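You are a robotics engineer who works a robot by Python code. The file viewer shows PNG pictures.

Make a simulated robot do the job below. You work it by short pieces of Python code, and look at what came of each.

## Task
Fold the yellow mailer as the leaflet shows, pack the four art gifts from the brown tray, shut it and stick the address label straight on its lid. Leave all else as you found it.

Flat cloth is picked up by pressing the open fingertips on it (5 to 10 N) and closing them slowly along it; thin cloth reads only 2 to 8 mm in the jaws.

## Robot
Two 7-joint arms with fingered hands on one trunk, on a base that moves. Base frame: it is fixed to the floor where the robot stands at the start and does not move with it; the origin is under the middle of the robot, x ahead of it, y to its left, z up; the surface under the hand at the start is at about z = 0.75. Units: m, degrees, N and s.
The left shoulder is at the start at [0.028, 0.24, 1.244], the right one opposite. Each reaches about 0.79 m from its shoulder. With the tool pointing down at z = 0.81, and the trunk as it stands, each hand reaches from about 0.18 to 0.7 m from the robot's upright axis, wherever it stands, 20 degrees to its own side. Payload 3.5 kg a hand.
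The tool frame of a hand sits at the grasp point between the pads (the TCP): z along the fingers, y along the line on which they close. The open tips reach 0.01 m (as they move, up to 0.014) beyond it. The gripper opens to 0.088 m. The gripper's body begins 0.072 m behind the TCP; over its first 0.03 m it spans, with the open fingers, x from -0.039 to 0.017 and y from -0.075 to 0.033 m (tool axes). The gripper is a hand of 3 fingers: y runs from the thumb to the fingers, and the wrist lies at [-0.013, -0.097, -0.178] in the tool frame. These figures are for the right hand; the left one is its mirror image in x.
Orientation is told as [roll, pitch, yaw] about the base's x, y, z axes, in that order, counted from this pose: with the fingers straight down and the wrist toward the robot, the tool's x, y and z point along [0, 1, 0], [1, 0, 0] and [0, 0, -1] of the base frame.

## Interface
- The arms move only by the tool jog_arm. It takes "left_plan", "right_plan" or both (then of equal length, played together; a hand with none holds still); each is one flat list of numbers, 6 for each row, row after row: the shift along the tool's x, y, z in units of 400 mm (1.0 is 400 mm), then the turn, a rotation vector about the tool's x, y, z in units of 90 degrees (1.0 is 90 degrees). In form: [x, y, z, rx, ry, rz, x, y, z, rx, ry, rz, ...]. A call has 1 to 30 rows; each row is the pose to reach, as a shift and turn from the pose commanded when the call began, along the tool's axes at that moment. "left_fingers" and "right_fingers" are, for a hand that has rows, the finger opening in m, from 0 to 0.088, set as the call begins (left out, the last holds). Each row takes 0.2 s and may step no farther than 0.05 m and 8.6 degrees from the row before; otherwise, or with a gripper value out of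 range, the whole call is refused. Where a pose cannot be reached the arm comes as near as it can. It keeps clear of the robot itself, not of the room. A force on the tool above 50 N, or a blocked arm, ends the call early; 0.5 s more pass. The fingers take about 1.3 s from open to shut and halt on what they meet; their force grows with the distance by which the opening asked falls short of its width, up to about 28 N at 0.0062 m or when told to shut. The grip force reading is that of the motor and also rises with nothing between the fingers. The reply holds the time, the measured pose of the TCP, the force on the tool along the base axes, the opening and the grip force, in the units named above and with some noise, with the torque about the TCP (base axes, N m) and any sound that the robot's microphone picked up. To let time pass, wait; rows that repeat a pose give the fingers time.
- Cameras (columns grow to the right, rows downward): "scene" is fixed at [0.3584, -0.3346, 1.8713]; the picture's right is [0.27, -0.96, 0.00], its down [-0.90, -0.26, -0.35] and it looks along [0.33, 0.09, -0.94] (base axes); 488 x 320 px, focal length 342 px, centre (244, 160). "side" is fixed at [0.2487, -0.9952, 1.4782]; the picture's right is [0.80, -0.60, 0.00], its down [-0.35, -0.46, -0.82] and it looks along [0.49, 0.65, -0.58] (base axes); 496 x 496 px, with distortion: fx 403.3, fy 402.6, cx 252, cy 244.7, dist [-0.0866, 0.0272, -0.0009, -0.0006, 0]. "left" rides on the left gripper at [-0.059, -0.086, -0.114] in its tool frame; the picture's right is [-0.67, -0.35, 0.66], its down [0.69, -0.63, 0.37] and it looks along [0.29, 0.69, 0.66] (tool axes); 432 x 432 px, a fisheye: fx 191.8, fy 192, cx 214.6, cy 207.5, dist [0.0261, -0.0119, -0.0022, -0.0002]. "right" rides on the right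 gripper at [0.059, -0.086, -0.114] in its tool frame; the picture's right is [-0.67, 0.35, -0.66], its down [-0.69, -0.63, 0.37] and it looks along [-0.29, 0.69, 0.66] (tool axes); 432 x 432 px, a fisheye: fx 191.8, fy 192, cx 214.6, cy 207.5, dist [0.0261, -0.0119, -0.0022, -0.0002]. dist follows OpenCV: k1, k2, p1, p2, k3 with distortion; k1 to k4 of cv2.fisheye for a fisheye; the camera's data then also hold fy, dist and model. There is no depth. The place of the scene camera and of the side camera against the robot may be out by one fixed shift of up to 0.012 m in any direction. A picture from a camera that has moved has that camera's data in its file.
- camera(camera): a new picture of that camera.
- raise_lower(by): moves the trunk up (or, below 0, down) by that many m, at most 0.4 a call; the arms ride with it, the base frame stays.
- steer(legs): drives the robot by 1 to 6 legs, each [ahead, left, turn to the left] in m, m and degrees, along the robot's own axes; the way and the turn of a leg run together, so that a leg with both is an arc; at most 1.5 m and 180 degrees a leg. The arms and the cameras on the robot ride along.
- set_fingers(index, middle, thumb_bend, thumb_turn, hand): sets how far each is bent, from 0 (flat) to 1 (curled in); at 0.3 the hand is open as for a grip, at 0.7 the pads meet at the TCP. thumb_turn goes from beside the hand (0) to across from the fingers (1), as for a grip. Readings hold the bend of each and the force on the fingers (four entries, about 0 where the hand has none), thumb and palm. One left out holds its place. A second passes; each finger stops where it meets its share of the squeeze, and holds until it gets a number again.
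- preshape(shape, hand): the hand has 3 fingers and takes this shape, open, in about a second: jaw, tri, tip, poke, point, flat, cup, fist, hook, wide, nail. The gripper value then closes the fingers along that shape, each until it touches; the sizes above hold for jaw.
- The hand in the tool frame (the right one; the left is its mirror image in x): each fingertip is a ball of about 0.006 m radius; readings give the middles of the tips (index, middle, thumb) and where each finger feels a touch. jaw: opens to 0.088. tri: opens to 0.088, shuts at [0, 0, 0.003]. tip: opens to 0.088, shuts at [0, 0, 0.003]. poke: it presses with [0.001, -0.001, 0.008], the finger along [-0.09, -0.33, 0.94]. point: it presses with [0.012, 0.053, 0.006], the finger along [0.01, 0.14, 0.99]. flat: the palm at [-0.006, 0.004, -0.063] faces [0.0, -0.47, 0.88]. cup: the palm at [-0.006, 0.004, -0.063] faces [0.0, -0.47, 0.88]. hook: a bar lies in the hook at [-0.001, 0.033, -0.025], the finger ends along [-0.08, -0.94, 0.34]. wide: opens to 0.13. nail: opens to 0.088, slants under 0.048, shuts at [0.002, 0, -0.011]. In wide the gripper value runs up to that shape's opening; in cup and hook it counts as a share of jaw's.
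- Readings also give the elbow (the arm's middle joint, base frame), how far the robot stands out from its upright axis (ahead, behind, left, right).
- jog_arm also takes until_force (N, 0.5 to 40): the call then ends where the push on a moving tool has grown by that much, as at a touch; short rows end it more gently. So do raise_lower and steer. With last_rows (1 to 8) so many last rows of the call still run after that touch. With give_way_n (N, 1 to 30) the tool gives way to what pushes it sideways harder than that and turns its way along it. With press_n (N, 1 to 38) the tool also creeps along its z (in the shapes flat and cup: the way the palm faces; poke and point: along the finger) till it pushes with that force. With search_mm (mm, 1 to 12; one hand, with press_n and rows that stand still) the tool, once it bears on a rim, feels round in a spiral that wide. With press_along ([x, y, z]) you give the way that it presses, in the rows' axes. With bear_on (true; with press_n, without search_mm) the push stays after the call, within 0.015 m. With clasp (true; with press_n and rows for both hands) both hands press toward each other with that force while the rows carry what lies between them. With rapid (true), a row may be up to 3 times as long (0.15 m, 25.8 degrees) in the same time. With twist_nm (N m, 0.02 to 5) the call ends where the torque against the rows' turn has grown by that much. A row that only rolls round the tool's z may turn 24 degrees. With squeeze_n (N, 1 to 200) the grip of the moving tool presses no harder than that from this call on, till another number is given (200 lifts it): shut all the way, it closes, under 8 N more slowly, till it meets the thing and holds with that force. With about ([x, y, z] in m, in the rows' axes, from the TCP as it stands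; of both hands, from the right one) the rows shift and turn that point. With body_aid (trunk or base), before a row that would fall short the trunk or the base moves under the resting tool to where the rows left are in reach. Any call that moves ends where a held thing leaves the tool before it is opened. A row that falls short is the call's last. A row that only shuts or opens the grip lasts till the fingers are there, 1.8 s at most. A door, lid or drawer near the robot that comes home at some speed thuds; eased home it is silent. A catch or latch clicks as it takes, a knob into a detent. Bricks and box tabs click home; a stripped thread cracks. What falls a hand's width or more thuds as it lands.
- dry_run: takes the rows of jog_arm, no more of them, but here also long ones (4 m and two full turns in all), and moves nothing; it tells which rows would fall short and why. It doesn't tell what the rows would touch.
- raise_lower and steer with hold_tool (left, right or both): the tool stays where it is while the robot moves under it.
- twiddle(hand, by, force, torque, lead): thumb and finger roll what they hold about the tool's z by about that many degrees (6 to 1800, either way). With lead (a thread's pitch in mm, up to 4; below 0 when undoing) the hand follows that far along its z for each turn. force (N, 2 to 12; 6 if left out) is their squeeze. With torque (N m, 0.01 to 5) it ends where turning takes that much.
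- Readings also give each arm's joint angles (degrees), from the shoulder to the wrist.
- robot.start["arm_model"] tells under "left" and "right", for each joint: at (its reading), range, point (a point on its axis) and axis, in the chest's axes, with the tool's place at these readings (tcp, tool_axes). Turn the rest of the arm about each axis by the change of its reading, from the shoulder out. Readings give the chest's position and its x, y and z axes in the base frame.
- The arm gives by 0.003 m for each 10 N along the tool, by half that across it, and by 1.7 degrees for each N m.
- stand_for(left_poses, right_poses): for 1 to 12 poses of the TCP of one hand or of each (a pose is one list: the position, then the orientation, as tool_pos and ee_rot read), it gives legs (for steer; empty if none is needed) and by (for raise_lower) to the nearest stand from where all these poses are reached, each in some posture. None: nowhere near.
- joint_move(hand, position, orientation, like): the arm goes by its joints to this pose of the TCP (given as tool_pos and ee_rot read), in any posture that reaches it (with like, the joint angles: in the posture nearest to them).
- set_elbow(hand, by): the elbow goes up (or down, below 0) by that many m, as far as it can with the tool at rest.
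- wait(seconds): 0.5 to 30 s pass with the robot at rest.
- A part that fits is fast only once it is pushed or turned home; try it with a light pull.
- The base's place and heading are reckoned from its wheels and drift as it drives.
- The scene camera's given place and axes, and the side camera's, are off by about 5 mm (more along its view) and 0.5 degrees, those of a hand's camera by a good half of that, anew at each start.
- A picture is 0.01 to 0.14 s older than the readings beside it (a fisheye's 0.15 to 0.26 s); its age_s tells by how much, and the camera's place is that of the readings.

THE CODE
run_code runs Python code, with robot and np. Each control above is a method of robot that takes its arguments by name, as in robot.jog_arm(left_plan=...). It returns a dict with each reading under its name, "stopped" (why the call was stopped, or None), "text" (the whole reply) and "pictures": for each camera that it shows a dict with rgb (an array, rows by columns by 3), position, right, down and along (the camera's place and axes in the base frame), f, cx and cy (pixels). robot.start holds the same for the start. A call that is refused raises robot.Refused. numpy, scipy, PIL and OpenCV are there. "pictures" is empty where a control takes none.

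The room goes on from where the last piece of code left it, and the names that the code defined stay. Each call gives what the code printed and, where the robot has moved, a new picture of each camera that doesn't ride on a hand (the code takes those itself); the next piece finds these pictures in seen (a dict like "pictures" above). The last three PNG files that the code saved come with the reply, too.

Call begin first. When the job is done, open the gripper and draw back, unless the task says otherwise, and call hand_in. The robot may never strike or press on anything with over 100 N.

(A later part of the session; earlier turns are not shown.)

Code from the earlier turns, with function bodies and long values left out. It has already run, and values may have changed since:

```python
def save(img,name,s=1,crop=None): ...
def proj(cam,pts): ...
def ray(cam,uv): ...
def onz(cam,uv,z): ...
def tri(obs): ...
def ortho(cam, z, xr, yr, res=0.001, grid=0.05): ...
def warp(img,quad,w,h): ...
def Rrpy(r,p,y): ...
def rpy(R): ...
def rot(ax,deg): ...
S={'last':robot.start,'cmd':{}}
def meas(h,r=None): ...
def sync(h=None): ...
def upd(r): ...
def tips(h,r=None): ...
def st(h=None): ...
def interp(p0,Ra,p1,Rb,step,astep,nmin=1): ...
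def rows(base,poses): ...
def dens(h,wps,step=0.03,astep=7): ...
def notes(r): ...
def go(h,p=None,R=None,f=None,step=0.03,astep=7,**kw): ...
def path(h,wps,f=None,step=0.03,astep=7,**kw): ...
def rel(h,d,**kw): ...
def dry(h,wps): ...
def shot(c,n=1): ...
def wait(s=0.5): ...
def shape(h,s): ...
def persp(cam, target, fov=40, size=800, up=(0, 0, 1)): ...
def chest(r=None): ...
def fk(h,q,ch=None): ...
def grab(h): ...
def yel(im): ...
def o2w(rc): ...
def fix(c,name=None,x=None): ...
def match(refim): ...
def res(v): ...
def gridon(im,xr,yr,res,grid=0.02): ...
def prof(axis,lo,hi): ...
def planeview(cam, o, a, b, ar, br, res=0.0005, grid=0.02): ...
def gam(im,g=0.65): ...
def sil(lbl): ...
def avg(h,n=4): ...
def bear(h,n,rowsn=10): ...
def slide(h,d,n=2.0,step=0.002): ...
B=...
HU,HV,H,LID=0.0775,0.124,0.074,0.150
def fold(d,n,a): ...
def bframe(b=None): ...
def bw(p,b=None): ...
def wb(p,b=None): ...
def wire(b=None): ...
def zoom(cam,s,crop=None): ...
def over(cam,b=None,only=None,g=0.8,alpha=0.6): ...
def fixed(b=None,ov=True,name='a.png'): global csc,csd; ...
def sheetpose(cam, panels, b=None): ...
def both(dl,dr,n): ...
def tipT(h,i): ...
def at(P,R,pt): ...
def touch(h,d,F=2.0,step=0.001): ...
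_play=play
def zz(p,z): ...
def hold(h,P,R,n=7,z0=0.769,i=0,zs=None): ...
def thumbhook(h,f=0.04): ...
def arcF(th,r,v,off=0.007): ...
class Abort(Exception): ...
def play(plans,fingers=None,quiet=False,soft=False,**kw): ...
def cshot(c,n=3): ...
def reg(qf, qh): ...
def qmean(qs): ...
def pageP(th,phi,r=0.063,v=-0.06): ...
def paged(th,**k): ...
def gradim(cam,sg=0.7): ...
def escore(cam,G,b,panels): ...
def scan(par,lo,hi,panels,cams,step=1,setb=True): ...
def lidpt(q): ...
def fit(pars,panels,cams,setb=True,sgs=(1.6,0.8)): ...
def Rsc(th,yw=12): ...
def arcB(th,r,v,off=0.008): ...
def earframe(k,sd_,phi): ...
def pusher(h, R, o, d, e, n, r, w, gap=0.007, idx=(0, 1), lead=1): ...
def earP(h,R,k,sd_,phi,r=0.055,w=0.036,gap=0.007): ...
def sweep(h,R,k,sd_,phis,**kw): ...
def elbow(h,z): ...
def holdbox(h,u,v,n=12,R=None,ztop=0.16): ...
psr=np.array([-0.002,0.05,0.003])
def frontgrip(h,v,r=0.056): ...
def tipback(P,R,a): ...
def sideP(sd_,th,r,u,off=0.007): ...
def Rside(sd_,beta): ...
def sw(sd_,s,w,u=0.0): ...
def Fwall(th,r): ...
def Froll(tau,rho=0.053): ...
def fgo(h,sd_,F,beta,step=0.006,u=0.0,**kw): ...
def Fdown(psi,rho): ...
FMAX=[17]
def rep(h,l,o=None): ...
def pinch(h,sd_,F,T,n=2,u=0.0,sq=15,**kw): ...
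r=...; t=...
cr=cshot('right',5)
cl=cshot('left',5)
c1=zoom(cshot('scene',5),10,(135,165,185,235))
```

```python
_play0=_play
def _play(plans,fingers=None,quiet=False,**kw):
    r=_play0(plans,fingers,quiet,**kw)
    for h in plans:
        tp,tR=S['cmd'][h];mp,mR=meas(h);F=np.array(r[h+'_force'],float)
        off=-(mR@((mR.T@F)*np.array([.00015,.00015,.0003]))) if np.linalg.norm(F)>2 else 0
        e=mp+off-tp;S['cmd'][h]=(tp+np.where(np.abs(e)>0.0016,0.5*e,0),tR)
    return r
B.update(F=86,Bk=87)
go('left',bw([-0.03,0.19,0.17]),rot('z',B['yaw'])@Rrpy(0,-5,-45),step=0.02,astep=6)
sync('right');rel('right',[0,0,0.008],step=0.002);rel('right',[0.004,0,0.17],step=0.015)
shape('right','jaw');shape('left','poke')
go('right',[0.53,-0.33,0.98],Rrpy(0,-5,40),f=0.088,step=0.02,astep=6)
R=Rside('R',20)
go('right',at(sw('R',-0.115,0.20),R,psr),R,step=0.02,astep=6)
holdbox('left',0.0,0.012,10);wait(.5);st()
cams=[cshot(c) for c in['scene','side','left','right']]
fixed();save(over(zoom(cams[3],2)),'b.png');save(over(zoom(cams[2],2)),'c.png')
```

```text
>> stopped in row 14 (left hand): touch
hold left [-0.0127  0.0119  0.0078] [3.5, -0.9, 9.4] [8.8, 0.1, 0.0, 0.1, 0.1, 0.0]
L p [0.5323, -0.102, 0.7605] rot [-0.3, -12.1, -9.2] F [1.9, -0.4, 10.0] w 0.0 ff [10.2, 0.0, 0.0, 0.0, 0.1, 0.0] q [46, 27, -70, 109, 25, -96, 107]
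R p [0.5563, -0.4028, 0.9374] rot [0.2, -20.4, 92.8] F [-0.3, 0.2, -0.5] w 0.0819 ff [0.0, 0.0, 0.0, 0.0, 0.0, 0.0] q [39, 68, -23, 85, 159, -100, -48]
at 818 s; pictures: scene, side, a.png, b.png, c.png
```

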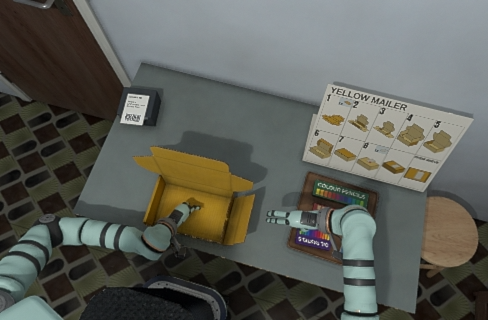

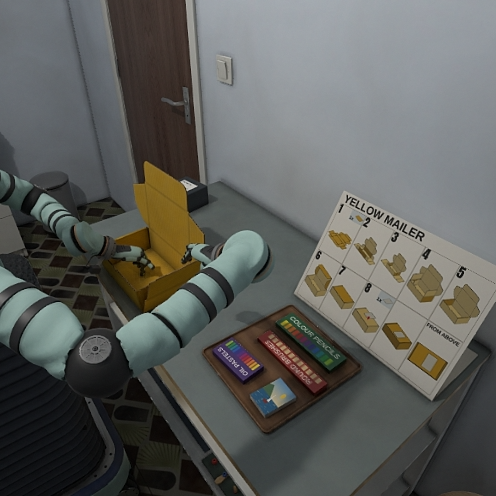

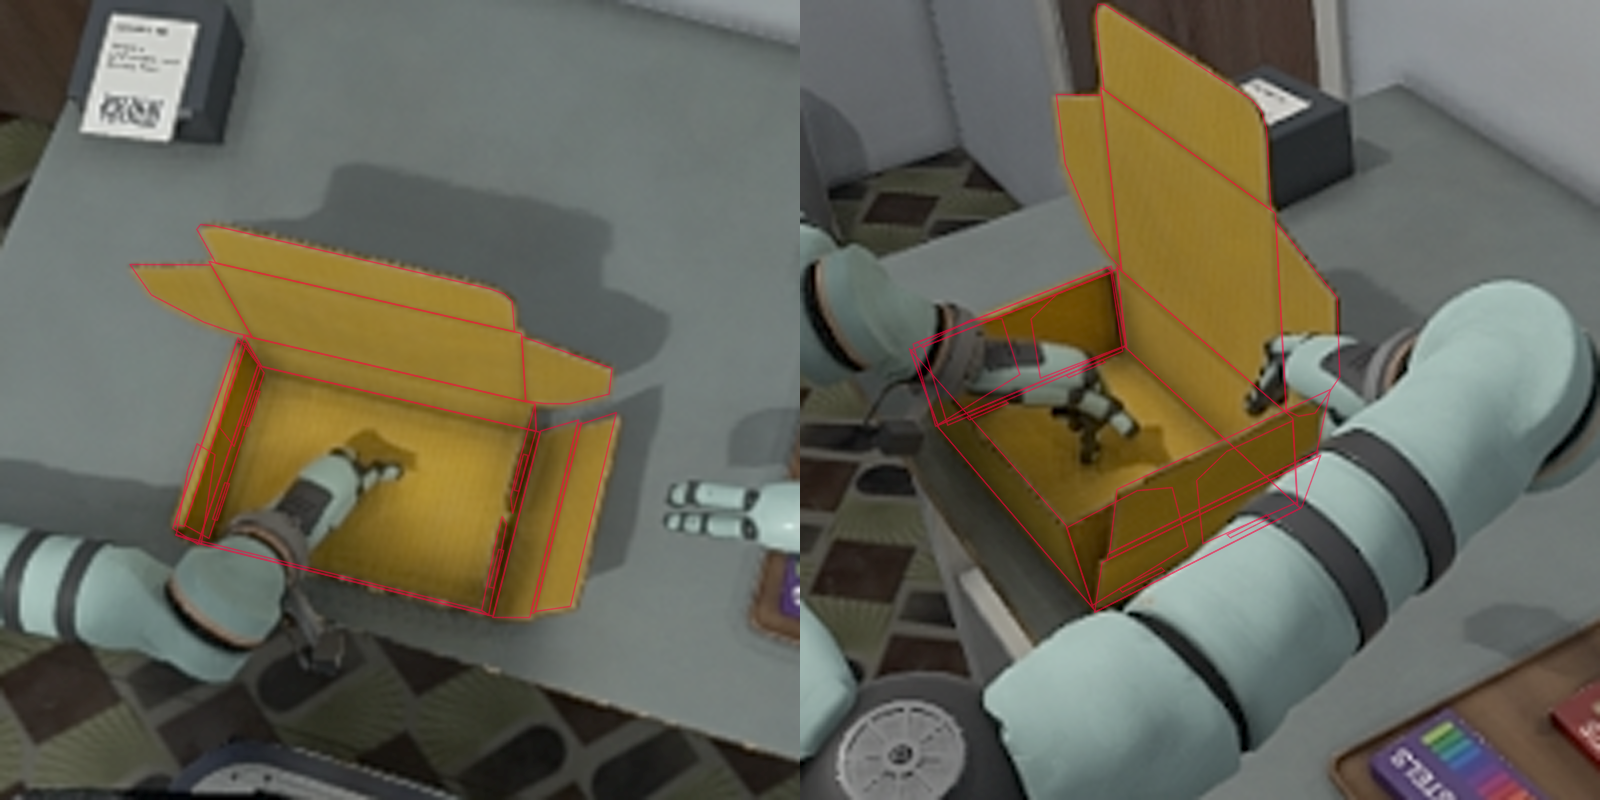

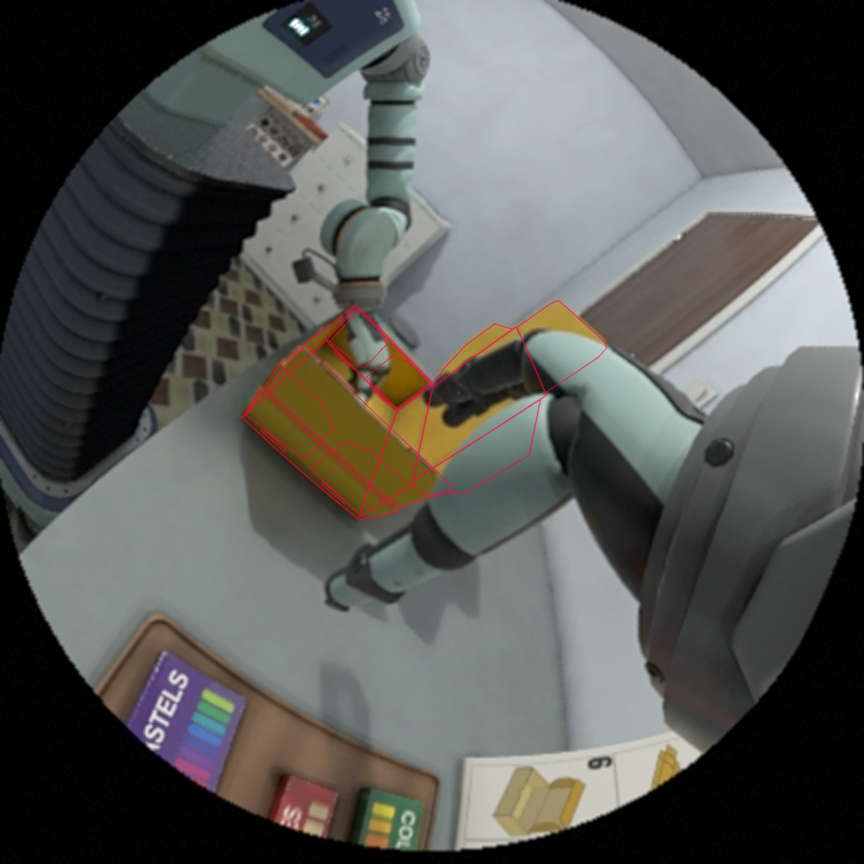

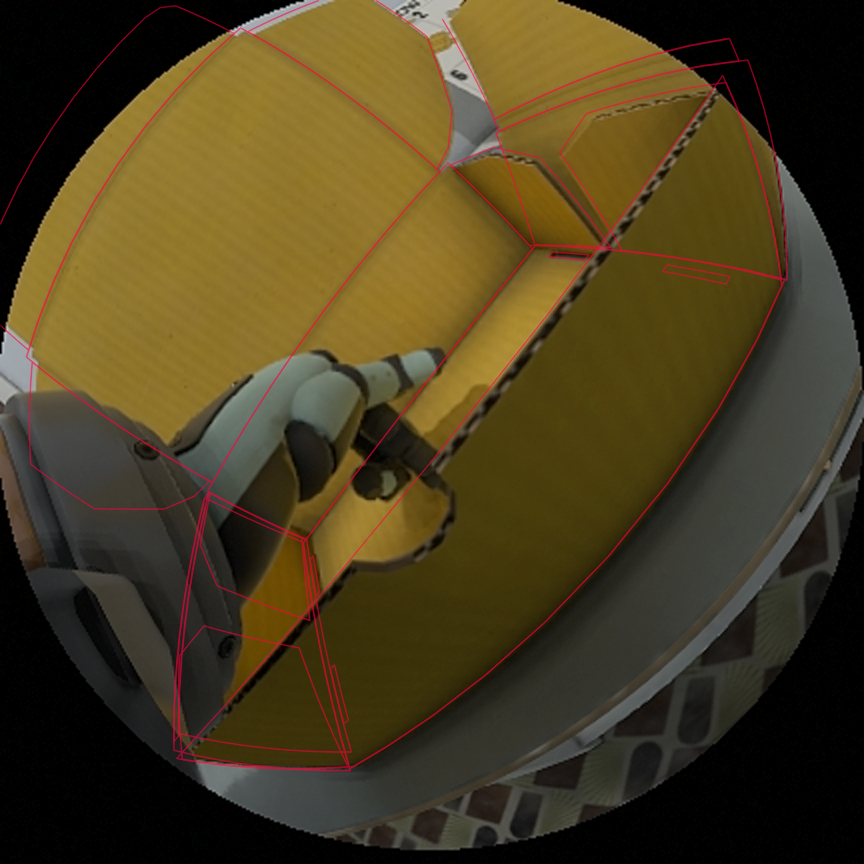

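```python
print(S['last']['left_fingertips'],S['last']['left_bend'],S['last']['left_shape']);print(np.round(wb(tips('left')),4))
scan('eBR',80,110,['eBR'],cams[2:3]);scan('eFR',80,110,['eFR'],cams[2:3])
```

```text
[[-0.0023, -0.0021, 0.0014], [0.0085, -0.0024, -0.0394], [-0.0294, 0.034, -0.0265]] [0.72, 0.93, 0.0, 0.07] poke
[[-0.0153  0.0108  0.0072]
 [-0.0216  0.0234  0.047 ]
 [ 0.0078 -0.0217  0.0422]]
eBR best 94.0 per cam [94.0]
eFR best 102.0 per cam [102.0]
at 818 s; pictures: none, as the robot has not moved
```

```python
B.update(eFR=95,y=-0.1148,sR=63);FMAX[0]=9
fgo('right','R',(-0.10,0.088),30,0.012)
for th,r_,be in [(62,.115,30),(72,.118,28),(82,.124,24),(92,.127,20)]:
    fgo('right','R',Fwall(th,r_),be);rep('right',th)
for tau in [20,40,60,75,88]:
    fgo('right','R',Froll(tau),20,0.005);rep('right',tau)
wait(.5);B.update(sR=90,pR=60,iR=32);fixed();save(over(zoom(cshot('right'),2)),'b.png');save(over(zoom(cshot('left'),2)),'c.png')
print(np.round(wb(tips('right')),4))
```

```text
62 ff [0.1, 0.0, 0.0, 0.0, 0.0, 0.0] F [ 0.2  0.1 -0.2] hold [ 2.8 -1.7  9.5]
72 ff [0.1, 0.3, 0.1, 0.1, 0.1, 0.0] F [-0.4 -0.4  0.3] hold [ 2.6 -0.9  9.3]
82 ff [0.0, 0.4, 0.0, 0.0, 0.1, 0.0] F [ 0.3 -0.9  0. ] hold [ 3.3 -3.1  9.3]
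92 ff [0.1, 0.3, 0.0, 0.1, 0.0, 0.0] F [ 0.1 -0.6  0.3] hold [ 2.6 -1.5  9.2]
20 ff [0.0, 1.8, 0.0, 0.0, 0.0, 0.1] F [ 0.3 -1.3 -0.2] hold [ 2.4 -1.3  9.7]
40 ff [0.1, 2.6, 0.0, 0.0, 0.1, 0.0] F [ 0.3 -2.7  1.2] hold [ 2.1 -0.7  9.7]
60 ff [0.0, 2.1, 0.1, 0.0, 0.0, 0.0] F [ 0.1 -2.1  1.1] hold [ 2.8 -1.3  9.3]
75 ff [0.1, 2.0, 0.1, 0.1, 0.0, 0.0] F [-0.6  0.1  2.5] hold [ 2.1 -2.   9.4]
88 ff [0.0, 1.9, 0.1, 0.0, 0.0, 0.0] F [ 0.2 -0.   1.5] hold [ 3.1 -0.6  9.2]
[[-0.0077 -0.0694  0.0847]
 [ 0.0059 -0.0687  0.0837]
 [-0.004  -0.1623  0.0523]]
at 838 s; pictures: scene, side, a.png, b.png, c.png
```

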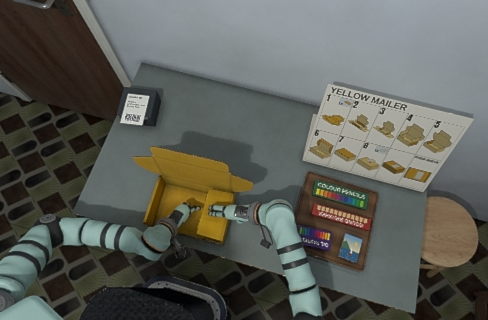

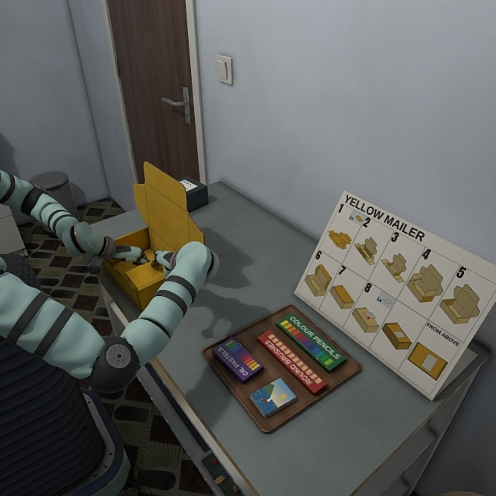

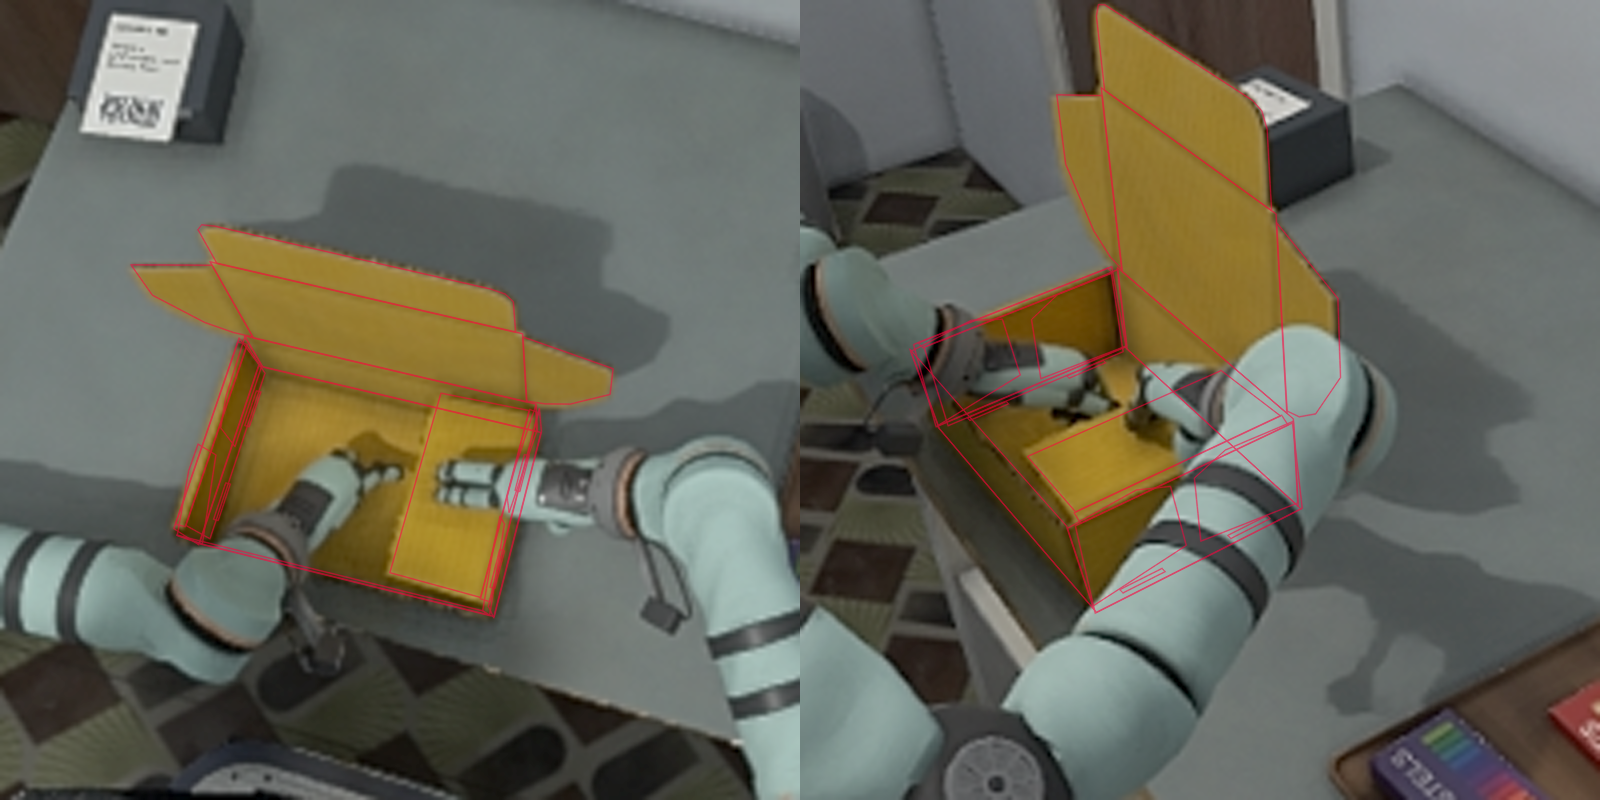

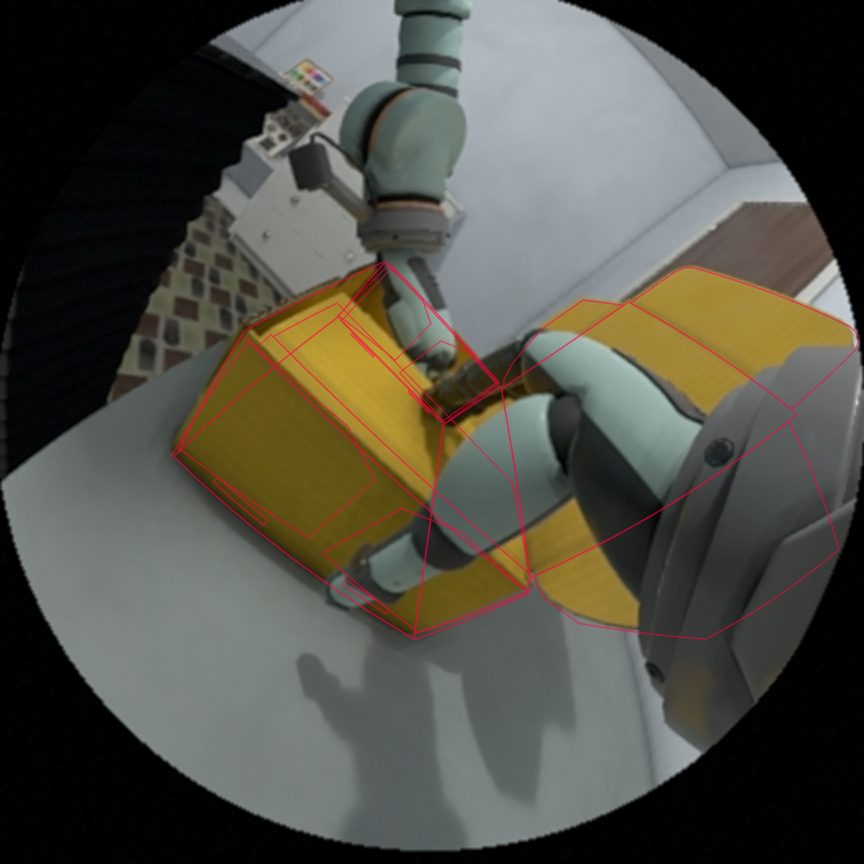

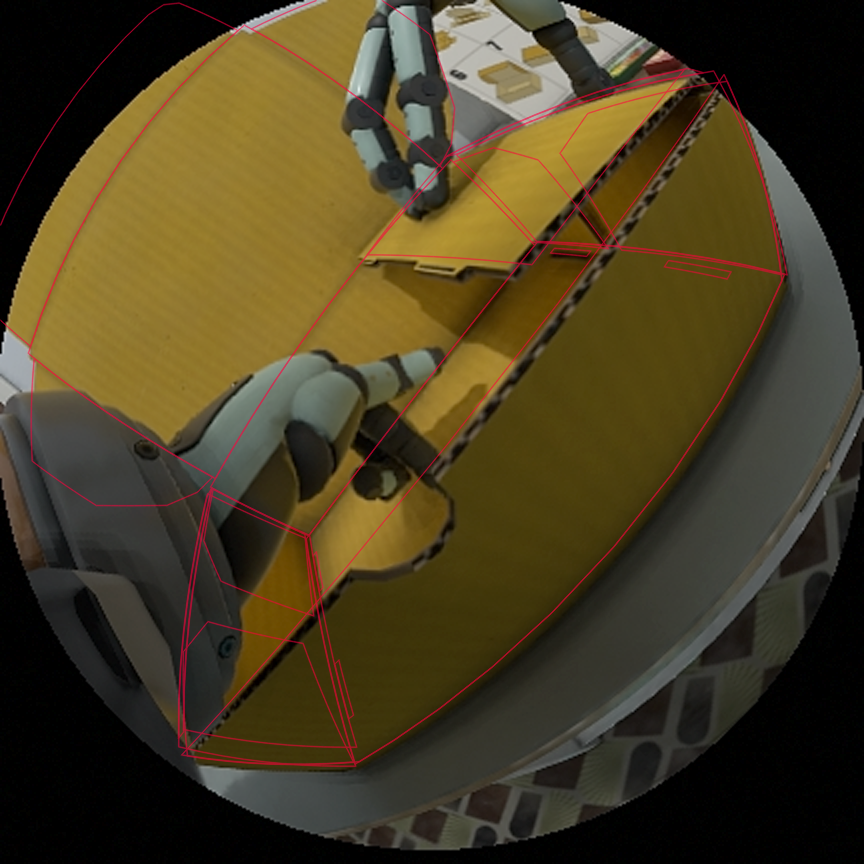

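```python
FMAX[0]=14
for F,T in [(Fdown(1,.048),(-0.028,0.05)),(Fdown(4,.048),(-0.02,0.049)),(Fdown(7,.048),(-0.013,0.049)),(Fdown(15,.049),(-0.009,0.047)),(Fdown(27,.05),(-0.008,0.042)),(Fdown(38,.051),(-0.008,0.036)),(Fdown(48,.052),(-0.008,0.031)),(Fdown(57,.053),(-0.008,0.028)),(Fdown(65,.053),(-0.008,0.025)),(Fdown(72,.053),(-0.008,0.023))]:
    pinch('right','R',F,T,n=3)
wait(.5);B.update(sR=90,pR=90,iR=72);cl=cshot('left',5);cr=cshot('right',5)
save(over(persp(cl,bw([0.03,-0.10,0.03]),60,900),alpha=.35),'a.png');save(over(persp(cr,bw([-0.04,-0.115,0.06]),70,900),alpha=.35),'b.png')
```

```text
g 0.077 b 20 tips s [ 0.0567  0.0564 -0.0277] w [0.0801 0.0811 0.0511]  ff [0.8, 0.9, 0.0, 0.1, 0.1, 0.0] F [0.3 0.2 2.6] hold [ 2.5 -1.4  9.8]
g 0.070 b 21 tips s [ 0.0566  0.0577 -0.0192] w [0.0781 0.0765 0.0493]  ff [0.2, 1.4, 0.1, 0.0, 0.0, 0.0] F [-1.3 -0.7  1.6] hold [ 2.4 -0.6  9.6]
g 0.062 b 21 tips s [ 0.0562  0.0559 -0.014 ] w [0.0749 0.0745 0.0489]  ff [0.1, 1.4, 0.0, 0.0, 0.0, 0.1] F [ 0.4 -0.4  0.7] hold [ 2.5 -1.3  9.6]
g 0.057 b 18 tips s [ 0.0542  0.0546 -0.0049] w [0.0674 0.0685 0.0489]  ff [1.4, 0.3, 0.0, 0.0, 2.7, 0.0] F [ 0.3 -1.5  2.6] hold [ 2.3 -0.3  9. ]
g 0.054 b 14 tips s [ 0.0545  0.055  -0.0039] w [0.0546 0.0566 0.041 ]  ff [1.4, 0.8, 0.0, 0.0, 2.5, 0.0] F [ 0.6 -0.5  2.1] hold [ 2.1 -1.   9.3]
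g 0.050 b 11 tips s [ 0.0536  0.0535 -0.0061] w [0.0486 0.0499 0.0369]  ff [1.4, 0.9, 0.0, 0.0, 0.2, 0.0] F [-0.3  0.5  2.2] hold [ 2.  -1.2  9.3]
g 0.045 b 9 tips s [ 0.0454  0.0456 -0.0046] w [0.0417 0.0418 0.0338]  ff [1.9, 0.8, 0.1, 0.0, 3.0, 0.0] F [ 0.1 -1.3  3.6] hold [ 3.1  0.4 10.1]
g 0.039 b 6 tips s [ 0.0427  0.0416 -0.0064] w [0.0338 0.0343 0.0291]  ff [1.1, 0.6, 0.0, 0.0, 0.5, 0.0] F [-0.4  0.8  2. ] hold [ 1.  -2.2  9.2]
g 0.033 b 5 tips s [ 0.0322  0.0332 -0.0059] w [0.0305 0.031  0.0278]  ff [1.1, 0.6, 0.0, 0.0, 2.3, 0.1] F [-0.3 -1.   2.3] hold [ 3.  -1.6  8.7]
g 0.027 b 4 tips s [ 0.0344  0.0344 -0.0055] w [0.026  0.0259 0.0228]  ff [1.1, 0.7, 0.0, 0.1, 0.0, 0.0] F [0.2 1.  1.3] hold [ 2.1 -2.5 10.3]
at 851 s; pictures: scene, side, a.png, b.png
```

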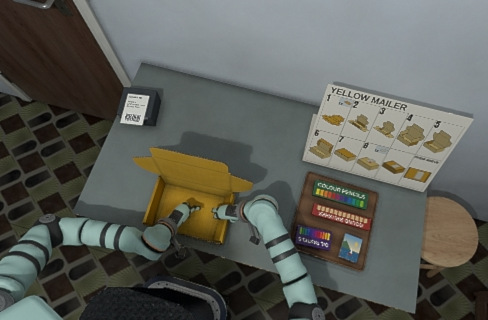

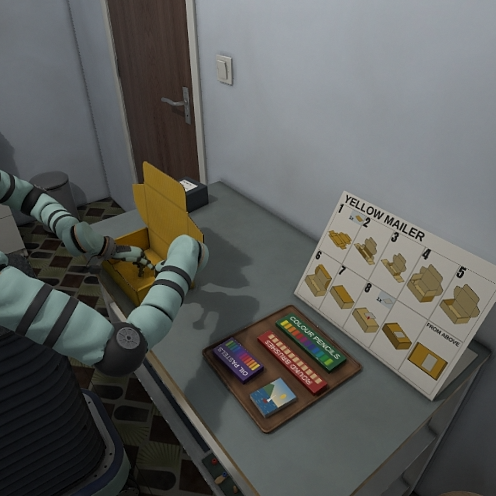

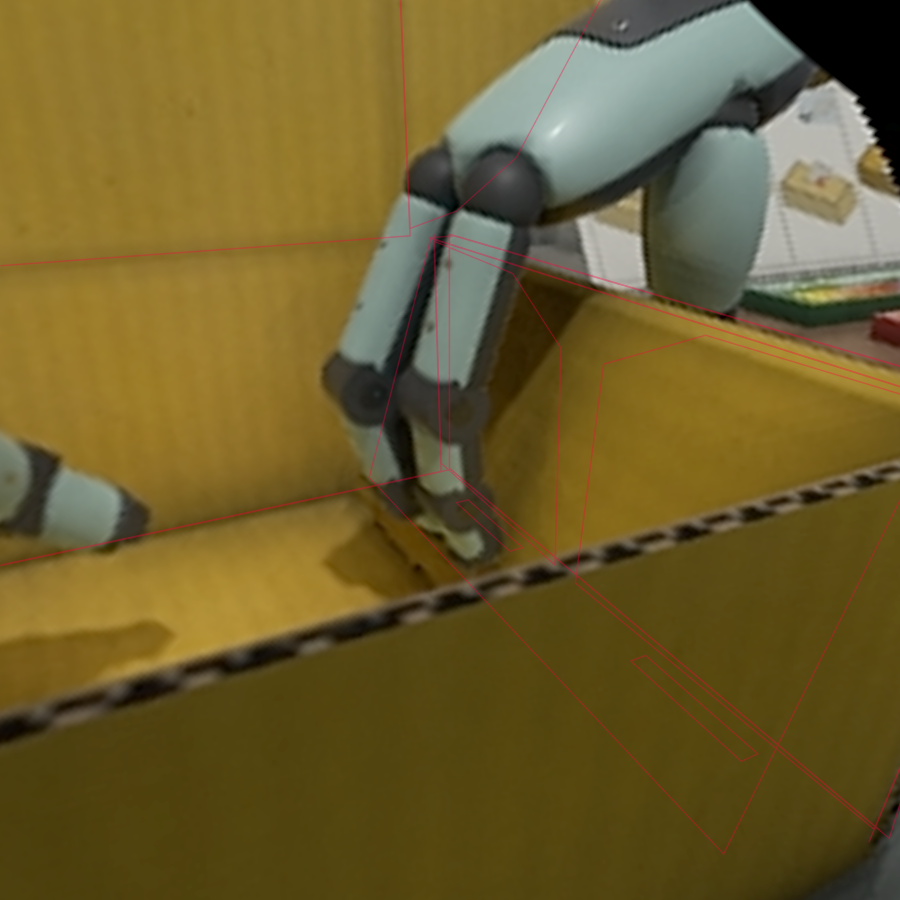

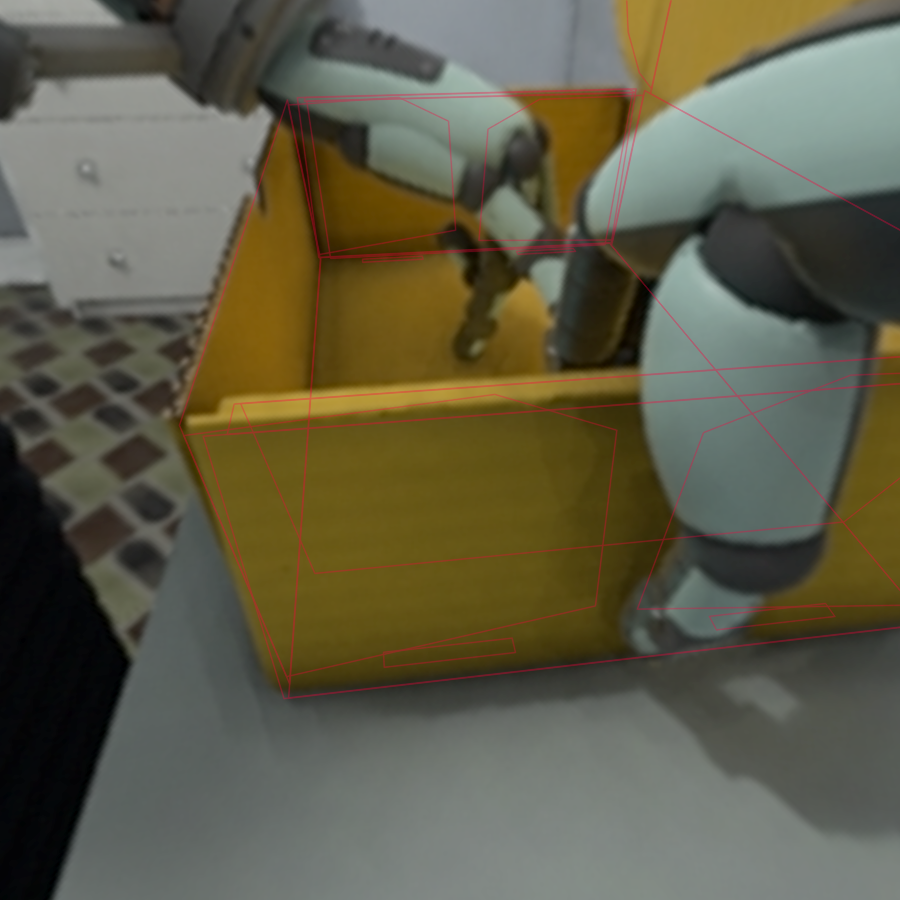

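```python
FMAX[0]=26
for F,T in [((0.027,0.023),(-0.006,0.023)),((0.0215,0.023),(-0.006,0.023)),((0.017,0.0235),(-0.005,0.0235)),((0.013,0.024),(-0.004,0.024)),((0.010,0.024),(-0.003,0.024))]:
    r=pinch('right','R',F,T,n=4,sq=24);r=wait(.5);rep('right','after %.4f'%r['right_gripper_width'])
B.update(iR=90);cl=cshot('left',5);cr=cshot('right',5)
save(over(persp(cl,bw([0.03,-0.10,0.03]),60,900),alpha=.35),'a.png');save(over(persp(cr,bw([-0.04,-0.115,0.06]),70,900),alpha=.35),'b.png')
```

```text
g 0.021 b 0 tips s [ 0.028   0.0281 -0.0044] w [0.0244 0.0249 0.0252]  ff [8.7, 4.8, 0.0, 0.0, 8.7, 0.0] F [1.  3.5 2.6] hold [ 1.7 -2.8 10.7]
after 0.0237 ff [8.4, 3.9, 0.0, 0.0, 7.7, 0.0] F [0.3 3.1 3.4] hold [ 2.1 -2.5  9.7]
g 0.015 b 0 tips s [ 0.0248  0.0245 -0.003 ] w [0.025  0.0249 0.0265]  ff [14.9, 8.4, 0.1, 0.1, 17.5, 0.0] F [-2.3  4.4  1.3] hold [ 3.  -3.3  9.6]
after 0.0183 ff [14.2, 7.5, 0.0, 0.1, 16.0, 0.0] F [-1.5  4.3  2.4] hold [ 1.9 -2.8  9.6]
g 0.010 b 0 tips s [ 0.022   0.0228 -0.0038] w [0.0239 0.0249 0.0263]  ff [15.2, 6.7, 0.0, 0.0, 15.9, 0.0] F [1.9 5.5 0. ] hold [ 2.1 -3.5  9.9]
after 0.0182 ff [14.9, 6.5, 0.0, 0.0, 15.5, 0.0] F [ 2.   4.6 -0.2] hold [ 2.8 -2.8  9.3]
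g 0.005 b 0 tips s [ 0.0198  0.0212 -0.0053] w [0.0243 0.025  0.0261]  ff [14.4, 5.9, 0.1, 0.1, 14.8, 0.0] F [0.6 4.9 0.5] hold [ 1.8 -3.7  9.7]
after 0.0176 ff [14.1, 5.6, 0.1, 0.1, 14.8, 0.0] F [0.4 4.  0. ] hold [ 1.1 -2.9  9.7]
g 0.001 b 0 tips s [ 0.0181  0.0187 -0.0035] w [0.0237 0.0238 0.0254]  ff [12.7, 5.2, 0.0, 0.0, 13.9, 0.0] F [0.3 3.5 0.2] hold [ 1.8 -2.8  9.3]
after 0.0160 ff [12.3, 4.6, 0.0, 0.1, 13.7, 0.0] F [-0.1  3.4  0.6] hold [ 2.2 -1.6  9.7]
at 860 s; pictures: scene, side, a.png, b.png
```

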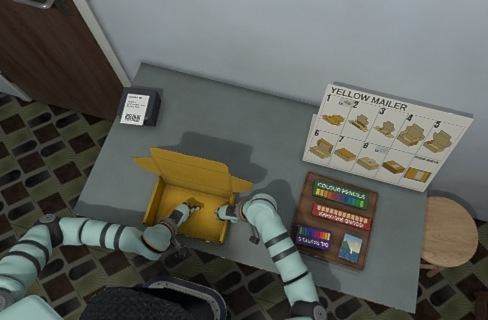

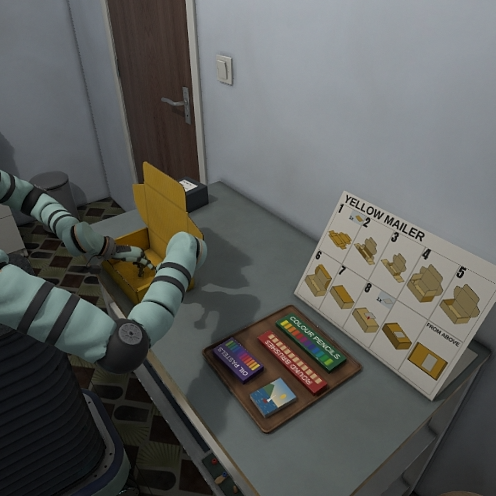

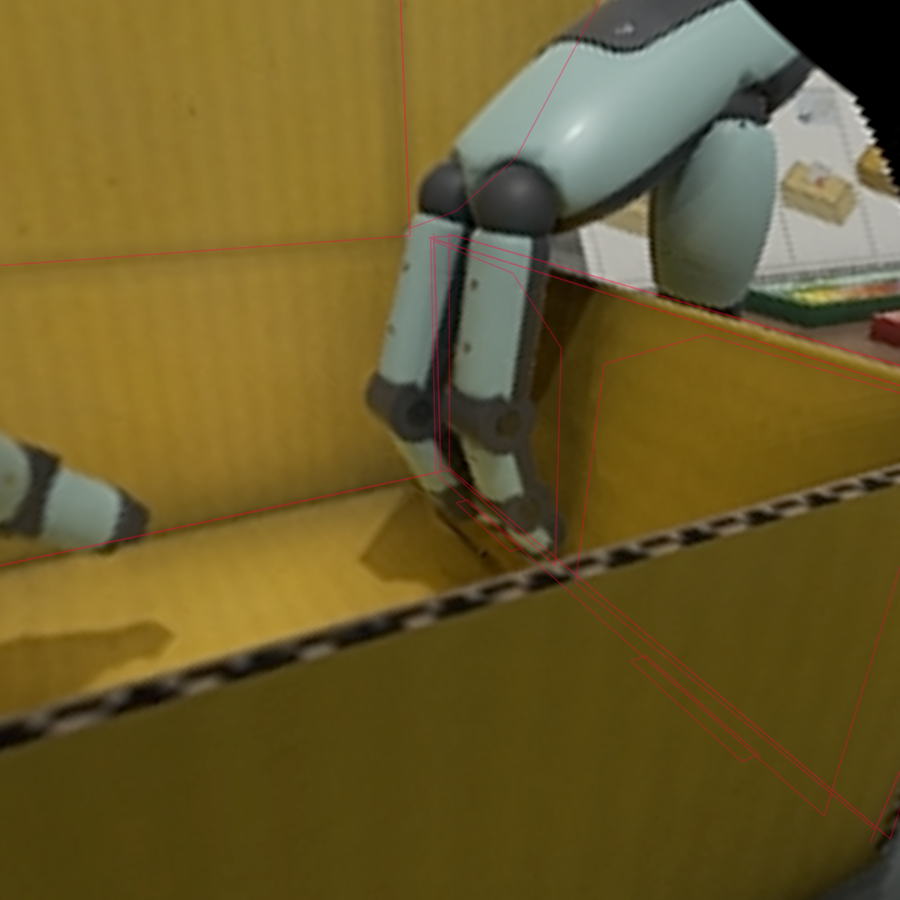

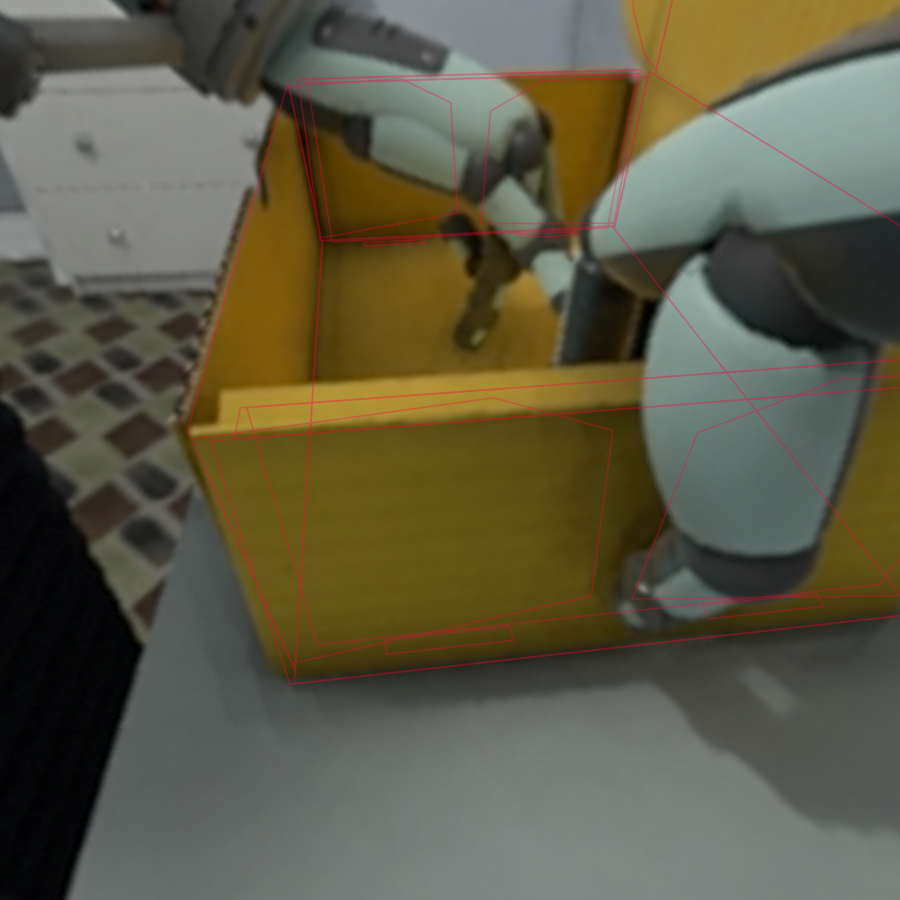

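```python
FMAX[0]=30
r=wait(1);rep('right','after %.4f'%r['right_gripper_width'])
pinch('right','R',(0.026,0.023),(-0.007,0.023),n=3,sq=24)
pinch('right','R',(0.029,0.019),(-0.007,0.019),n=3,sq=24)
for F,T in [((0.022,0.019),(-0.006,0.019)),((0.016,0.0195),(-0.005,0.0195)),((0.011,0.020),(-0.003,0.020))]:
    r=pinch('right','R',F,T,n=4,sq=26);r=wait(.5);rep('right','after %.4f'%r['right_gripper_width'])
cl=cshot('left',5);cr=cshot('right',5)
save(over(persp(cl,bw([0.03,-0.10,0.03]),60,900),alpha=.35),'a.png');save(over(persp(cr,bw([-0.04,-0.115,0.06]),70,900),alpha=.35),'b.png')
```

```text
after 0.0099 ff [14.0, 5.0, 0.0, 0.0, 19.0, 0.1] F [ 1.3 -0.5  0.5] hold [ 0.  -1.1 10.5]
  >> heard: click, click
  SOUND heard click, click
g 0.021 b 0 tips s [ 0.0246  0.0249 -0.0022] w [0.0236 0.0236 0.0245]  ff [0.0, 0.0, 0.0, 0.0, 1.4, 0.0] F [-0.6 -2.4  0.6] hold [ 1.2 -0.9  9. ]
g 0.024 b 0 tips s [ 0.0263  0.0275 -0.0093] w [0.0183 0.0177 0.018 ]  ff [0.0, 0.0, 0.0, 0.0, 0.0, 0.0] F [-0.9 -0.6  0.9] hold [-0.7 -1.   9.6]
g 0.016 b 0 tips s [ 0.0196  0.0198 -0.0095] w [0.0191 0.0197 0.0191]  ff [0.0, 0.1, 0.0, 0.0, 0.1, 0.0] F [ 0.3 -0.4 -0.1] hold [1.2 0.3 9.9]
after 0.0155 ff [0.0, 0.0, 0.1, 0.0, 0.0, 0.1] F [-0.7  0.1  0.1] hold [-0.2  1.  10.5]
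g 0.009 b 0 tips s [ 0.0152  0.0154 -0.0031] w [0.0193 0.0197 0.0211]  ff [3.0, 2.2, 0.0, 0.0, 5.2, 0.1] F [-0.7 -0.8 -1.2] hold [2.  0.4 9.6]
after 0.0085 ff [0.8, 1.0, 0.0, 0.0, 1.4, 0.0] F [-1.  -0.  -0.2] hold [1.2 1.4 9.7]
g 0.002 b 0 tips s [ 0.0125  0.014  -0.0024] w [0.0201 0.0206 0.0224]  ff [17.3, 6.9, 0.0, 0.1, 21.2, 0.1] F [ 2.   3.1 -0.7] hold [-1.  -1.7  9.6]
after 0.0061 ff [10.5, 6.7, 0.0, 0.0, 15.6, 0.0] F [-1.8  1.1  0.2] hold [ 0.9 -1.8  9.7]
at 870 s; pictures: scene, side, a.png, b.png
```

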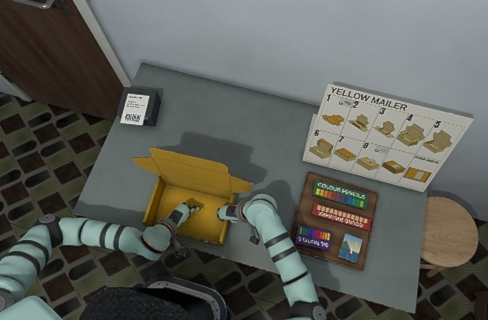

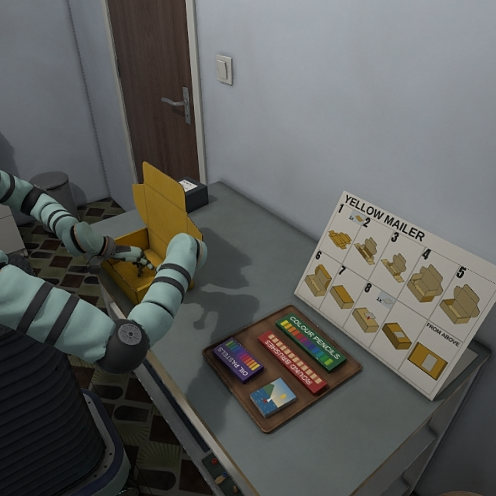

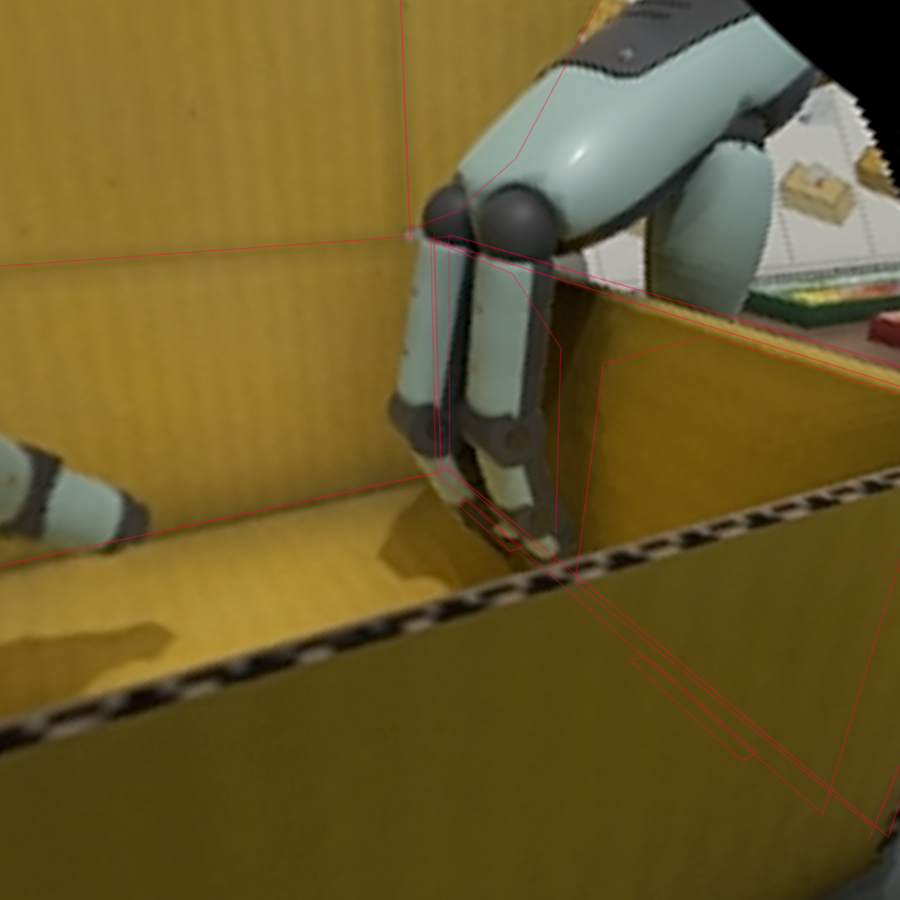

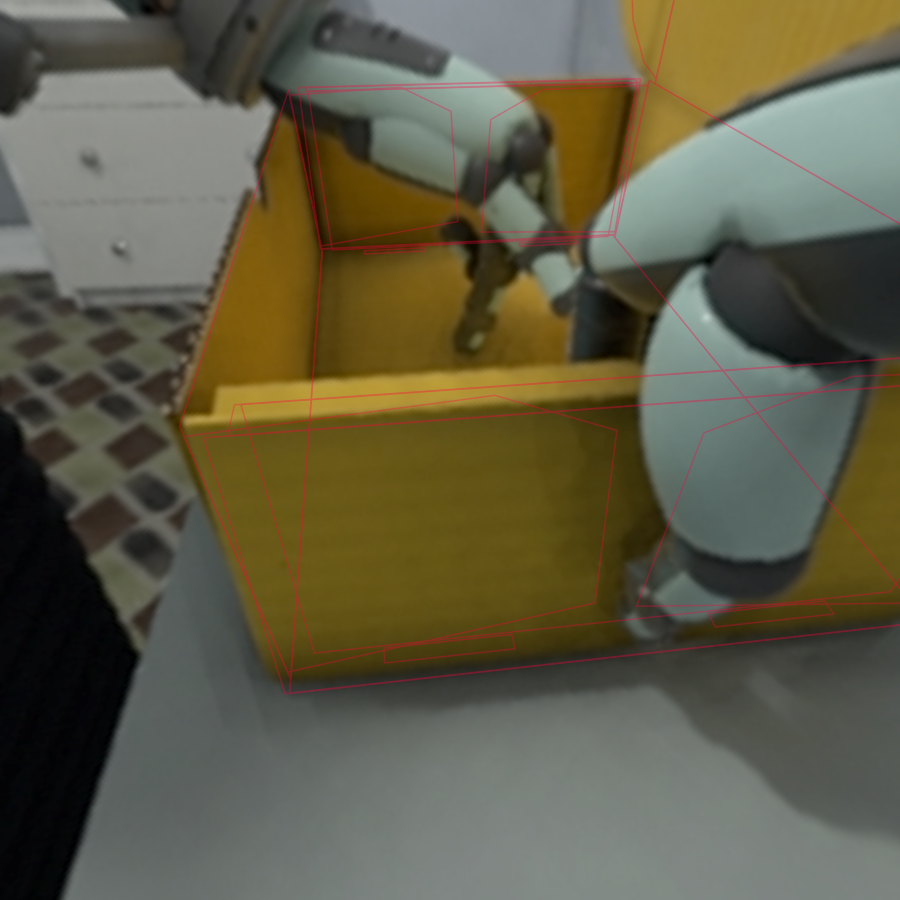

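```python
import inspect
st()
print(B)
print(S['cmd'])
```

```text
L p [0.5325, -0.1028, 0.7602] rot [-0.4, -11.8, -9.1] F [1.0, -1.8, 9.7] w 0.0 ff [9.5, 0.0, 0.0, 0.0, 0.0, 0.0] q [46, 26, -70, 109, 25, -96, 107]
R p [0.5515, -0.2345, 0.7754] rot [0.4, -0.4, 92.8] F [-1.9, 1.0, 0.2] w 0.0061 ff [10.5, 6.7, 0.0, 0.0, 15.6, 0.0] q [44, 43, -42, 92, 108, -81, -33]
{'x': 0.546, 'y': -0.1148, 'yaw': 2.9, 'z': 0.7515, 'pitch': 0, 'roll': 0, 'F': 86, 'Bk': 87, 'eFL': 81.0, 'eFR': 95, 'eBL': 91, 'eBR': 94.0, 'lid': 0, 'wL': 5, 'wR': 0, 'tuck': 0, 'sL': 90, 'sR': 90, 'pL': 90, 'pR': 90, 'iL': 90, 'iR': 90}
{'left': (array([ 0.53423583, -0.10141349,  0.75795287]), array([[ 0.15923964,  0.96547667,  0.20614932],
       [ 0.98722668, -0.15464431, -0.03832248],
       [-0.00511964,  0.20961856, -0.97776983]])), 'right': (array([ 0.55207115, -0.23464632,  0.7745    ]), array([[-9.98719357e-01, -5.05929401e-02, -2.86026547e-18],
       [-5.05929401e-02,  9.98719357e-01,  4.98681466e-17],
       [-3.33626344e-19, -4.99489925e-17, -1.00000000e+00]]))}
at 870 s; pictures: none, as the robot has not moved
```

```python
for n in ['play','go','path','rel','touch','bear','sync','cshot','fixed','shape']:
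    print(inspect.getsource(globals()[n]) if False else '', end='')
sync('right')
for f in [0.012,0.018,0.026,0.036]:
    r=go('right',f=f)
    print(f, r.get('heard') if r else None)
st('right')
r=rel('right',[0,0,0.09],step=0.015)
print(r.get('heard'))
st()
fixed(ov=False)
```

```text
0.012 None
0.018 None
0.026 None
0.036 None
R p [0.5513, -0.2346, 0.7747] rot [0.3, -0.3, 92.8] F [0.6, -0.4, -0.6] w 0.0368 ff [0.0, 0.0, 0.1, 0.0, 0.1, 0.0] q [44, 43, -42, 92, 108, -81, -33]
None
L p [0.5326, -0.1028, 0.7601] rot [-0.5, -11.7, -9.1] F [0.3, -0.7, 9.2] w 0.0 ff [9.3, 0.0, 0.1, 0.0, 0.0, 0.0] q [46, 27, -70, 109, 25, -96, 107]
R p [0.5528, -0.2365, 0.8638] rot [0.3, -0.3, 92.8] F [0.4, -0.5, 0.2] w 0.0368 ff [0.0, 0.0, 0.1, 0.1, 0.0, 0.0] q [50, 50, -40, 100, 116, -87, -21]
at 876 s; pictures: scene, side, a.png
```

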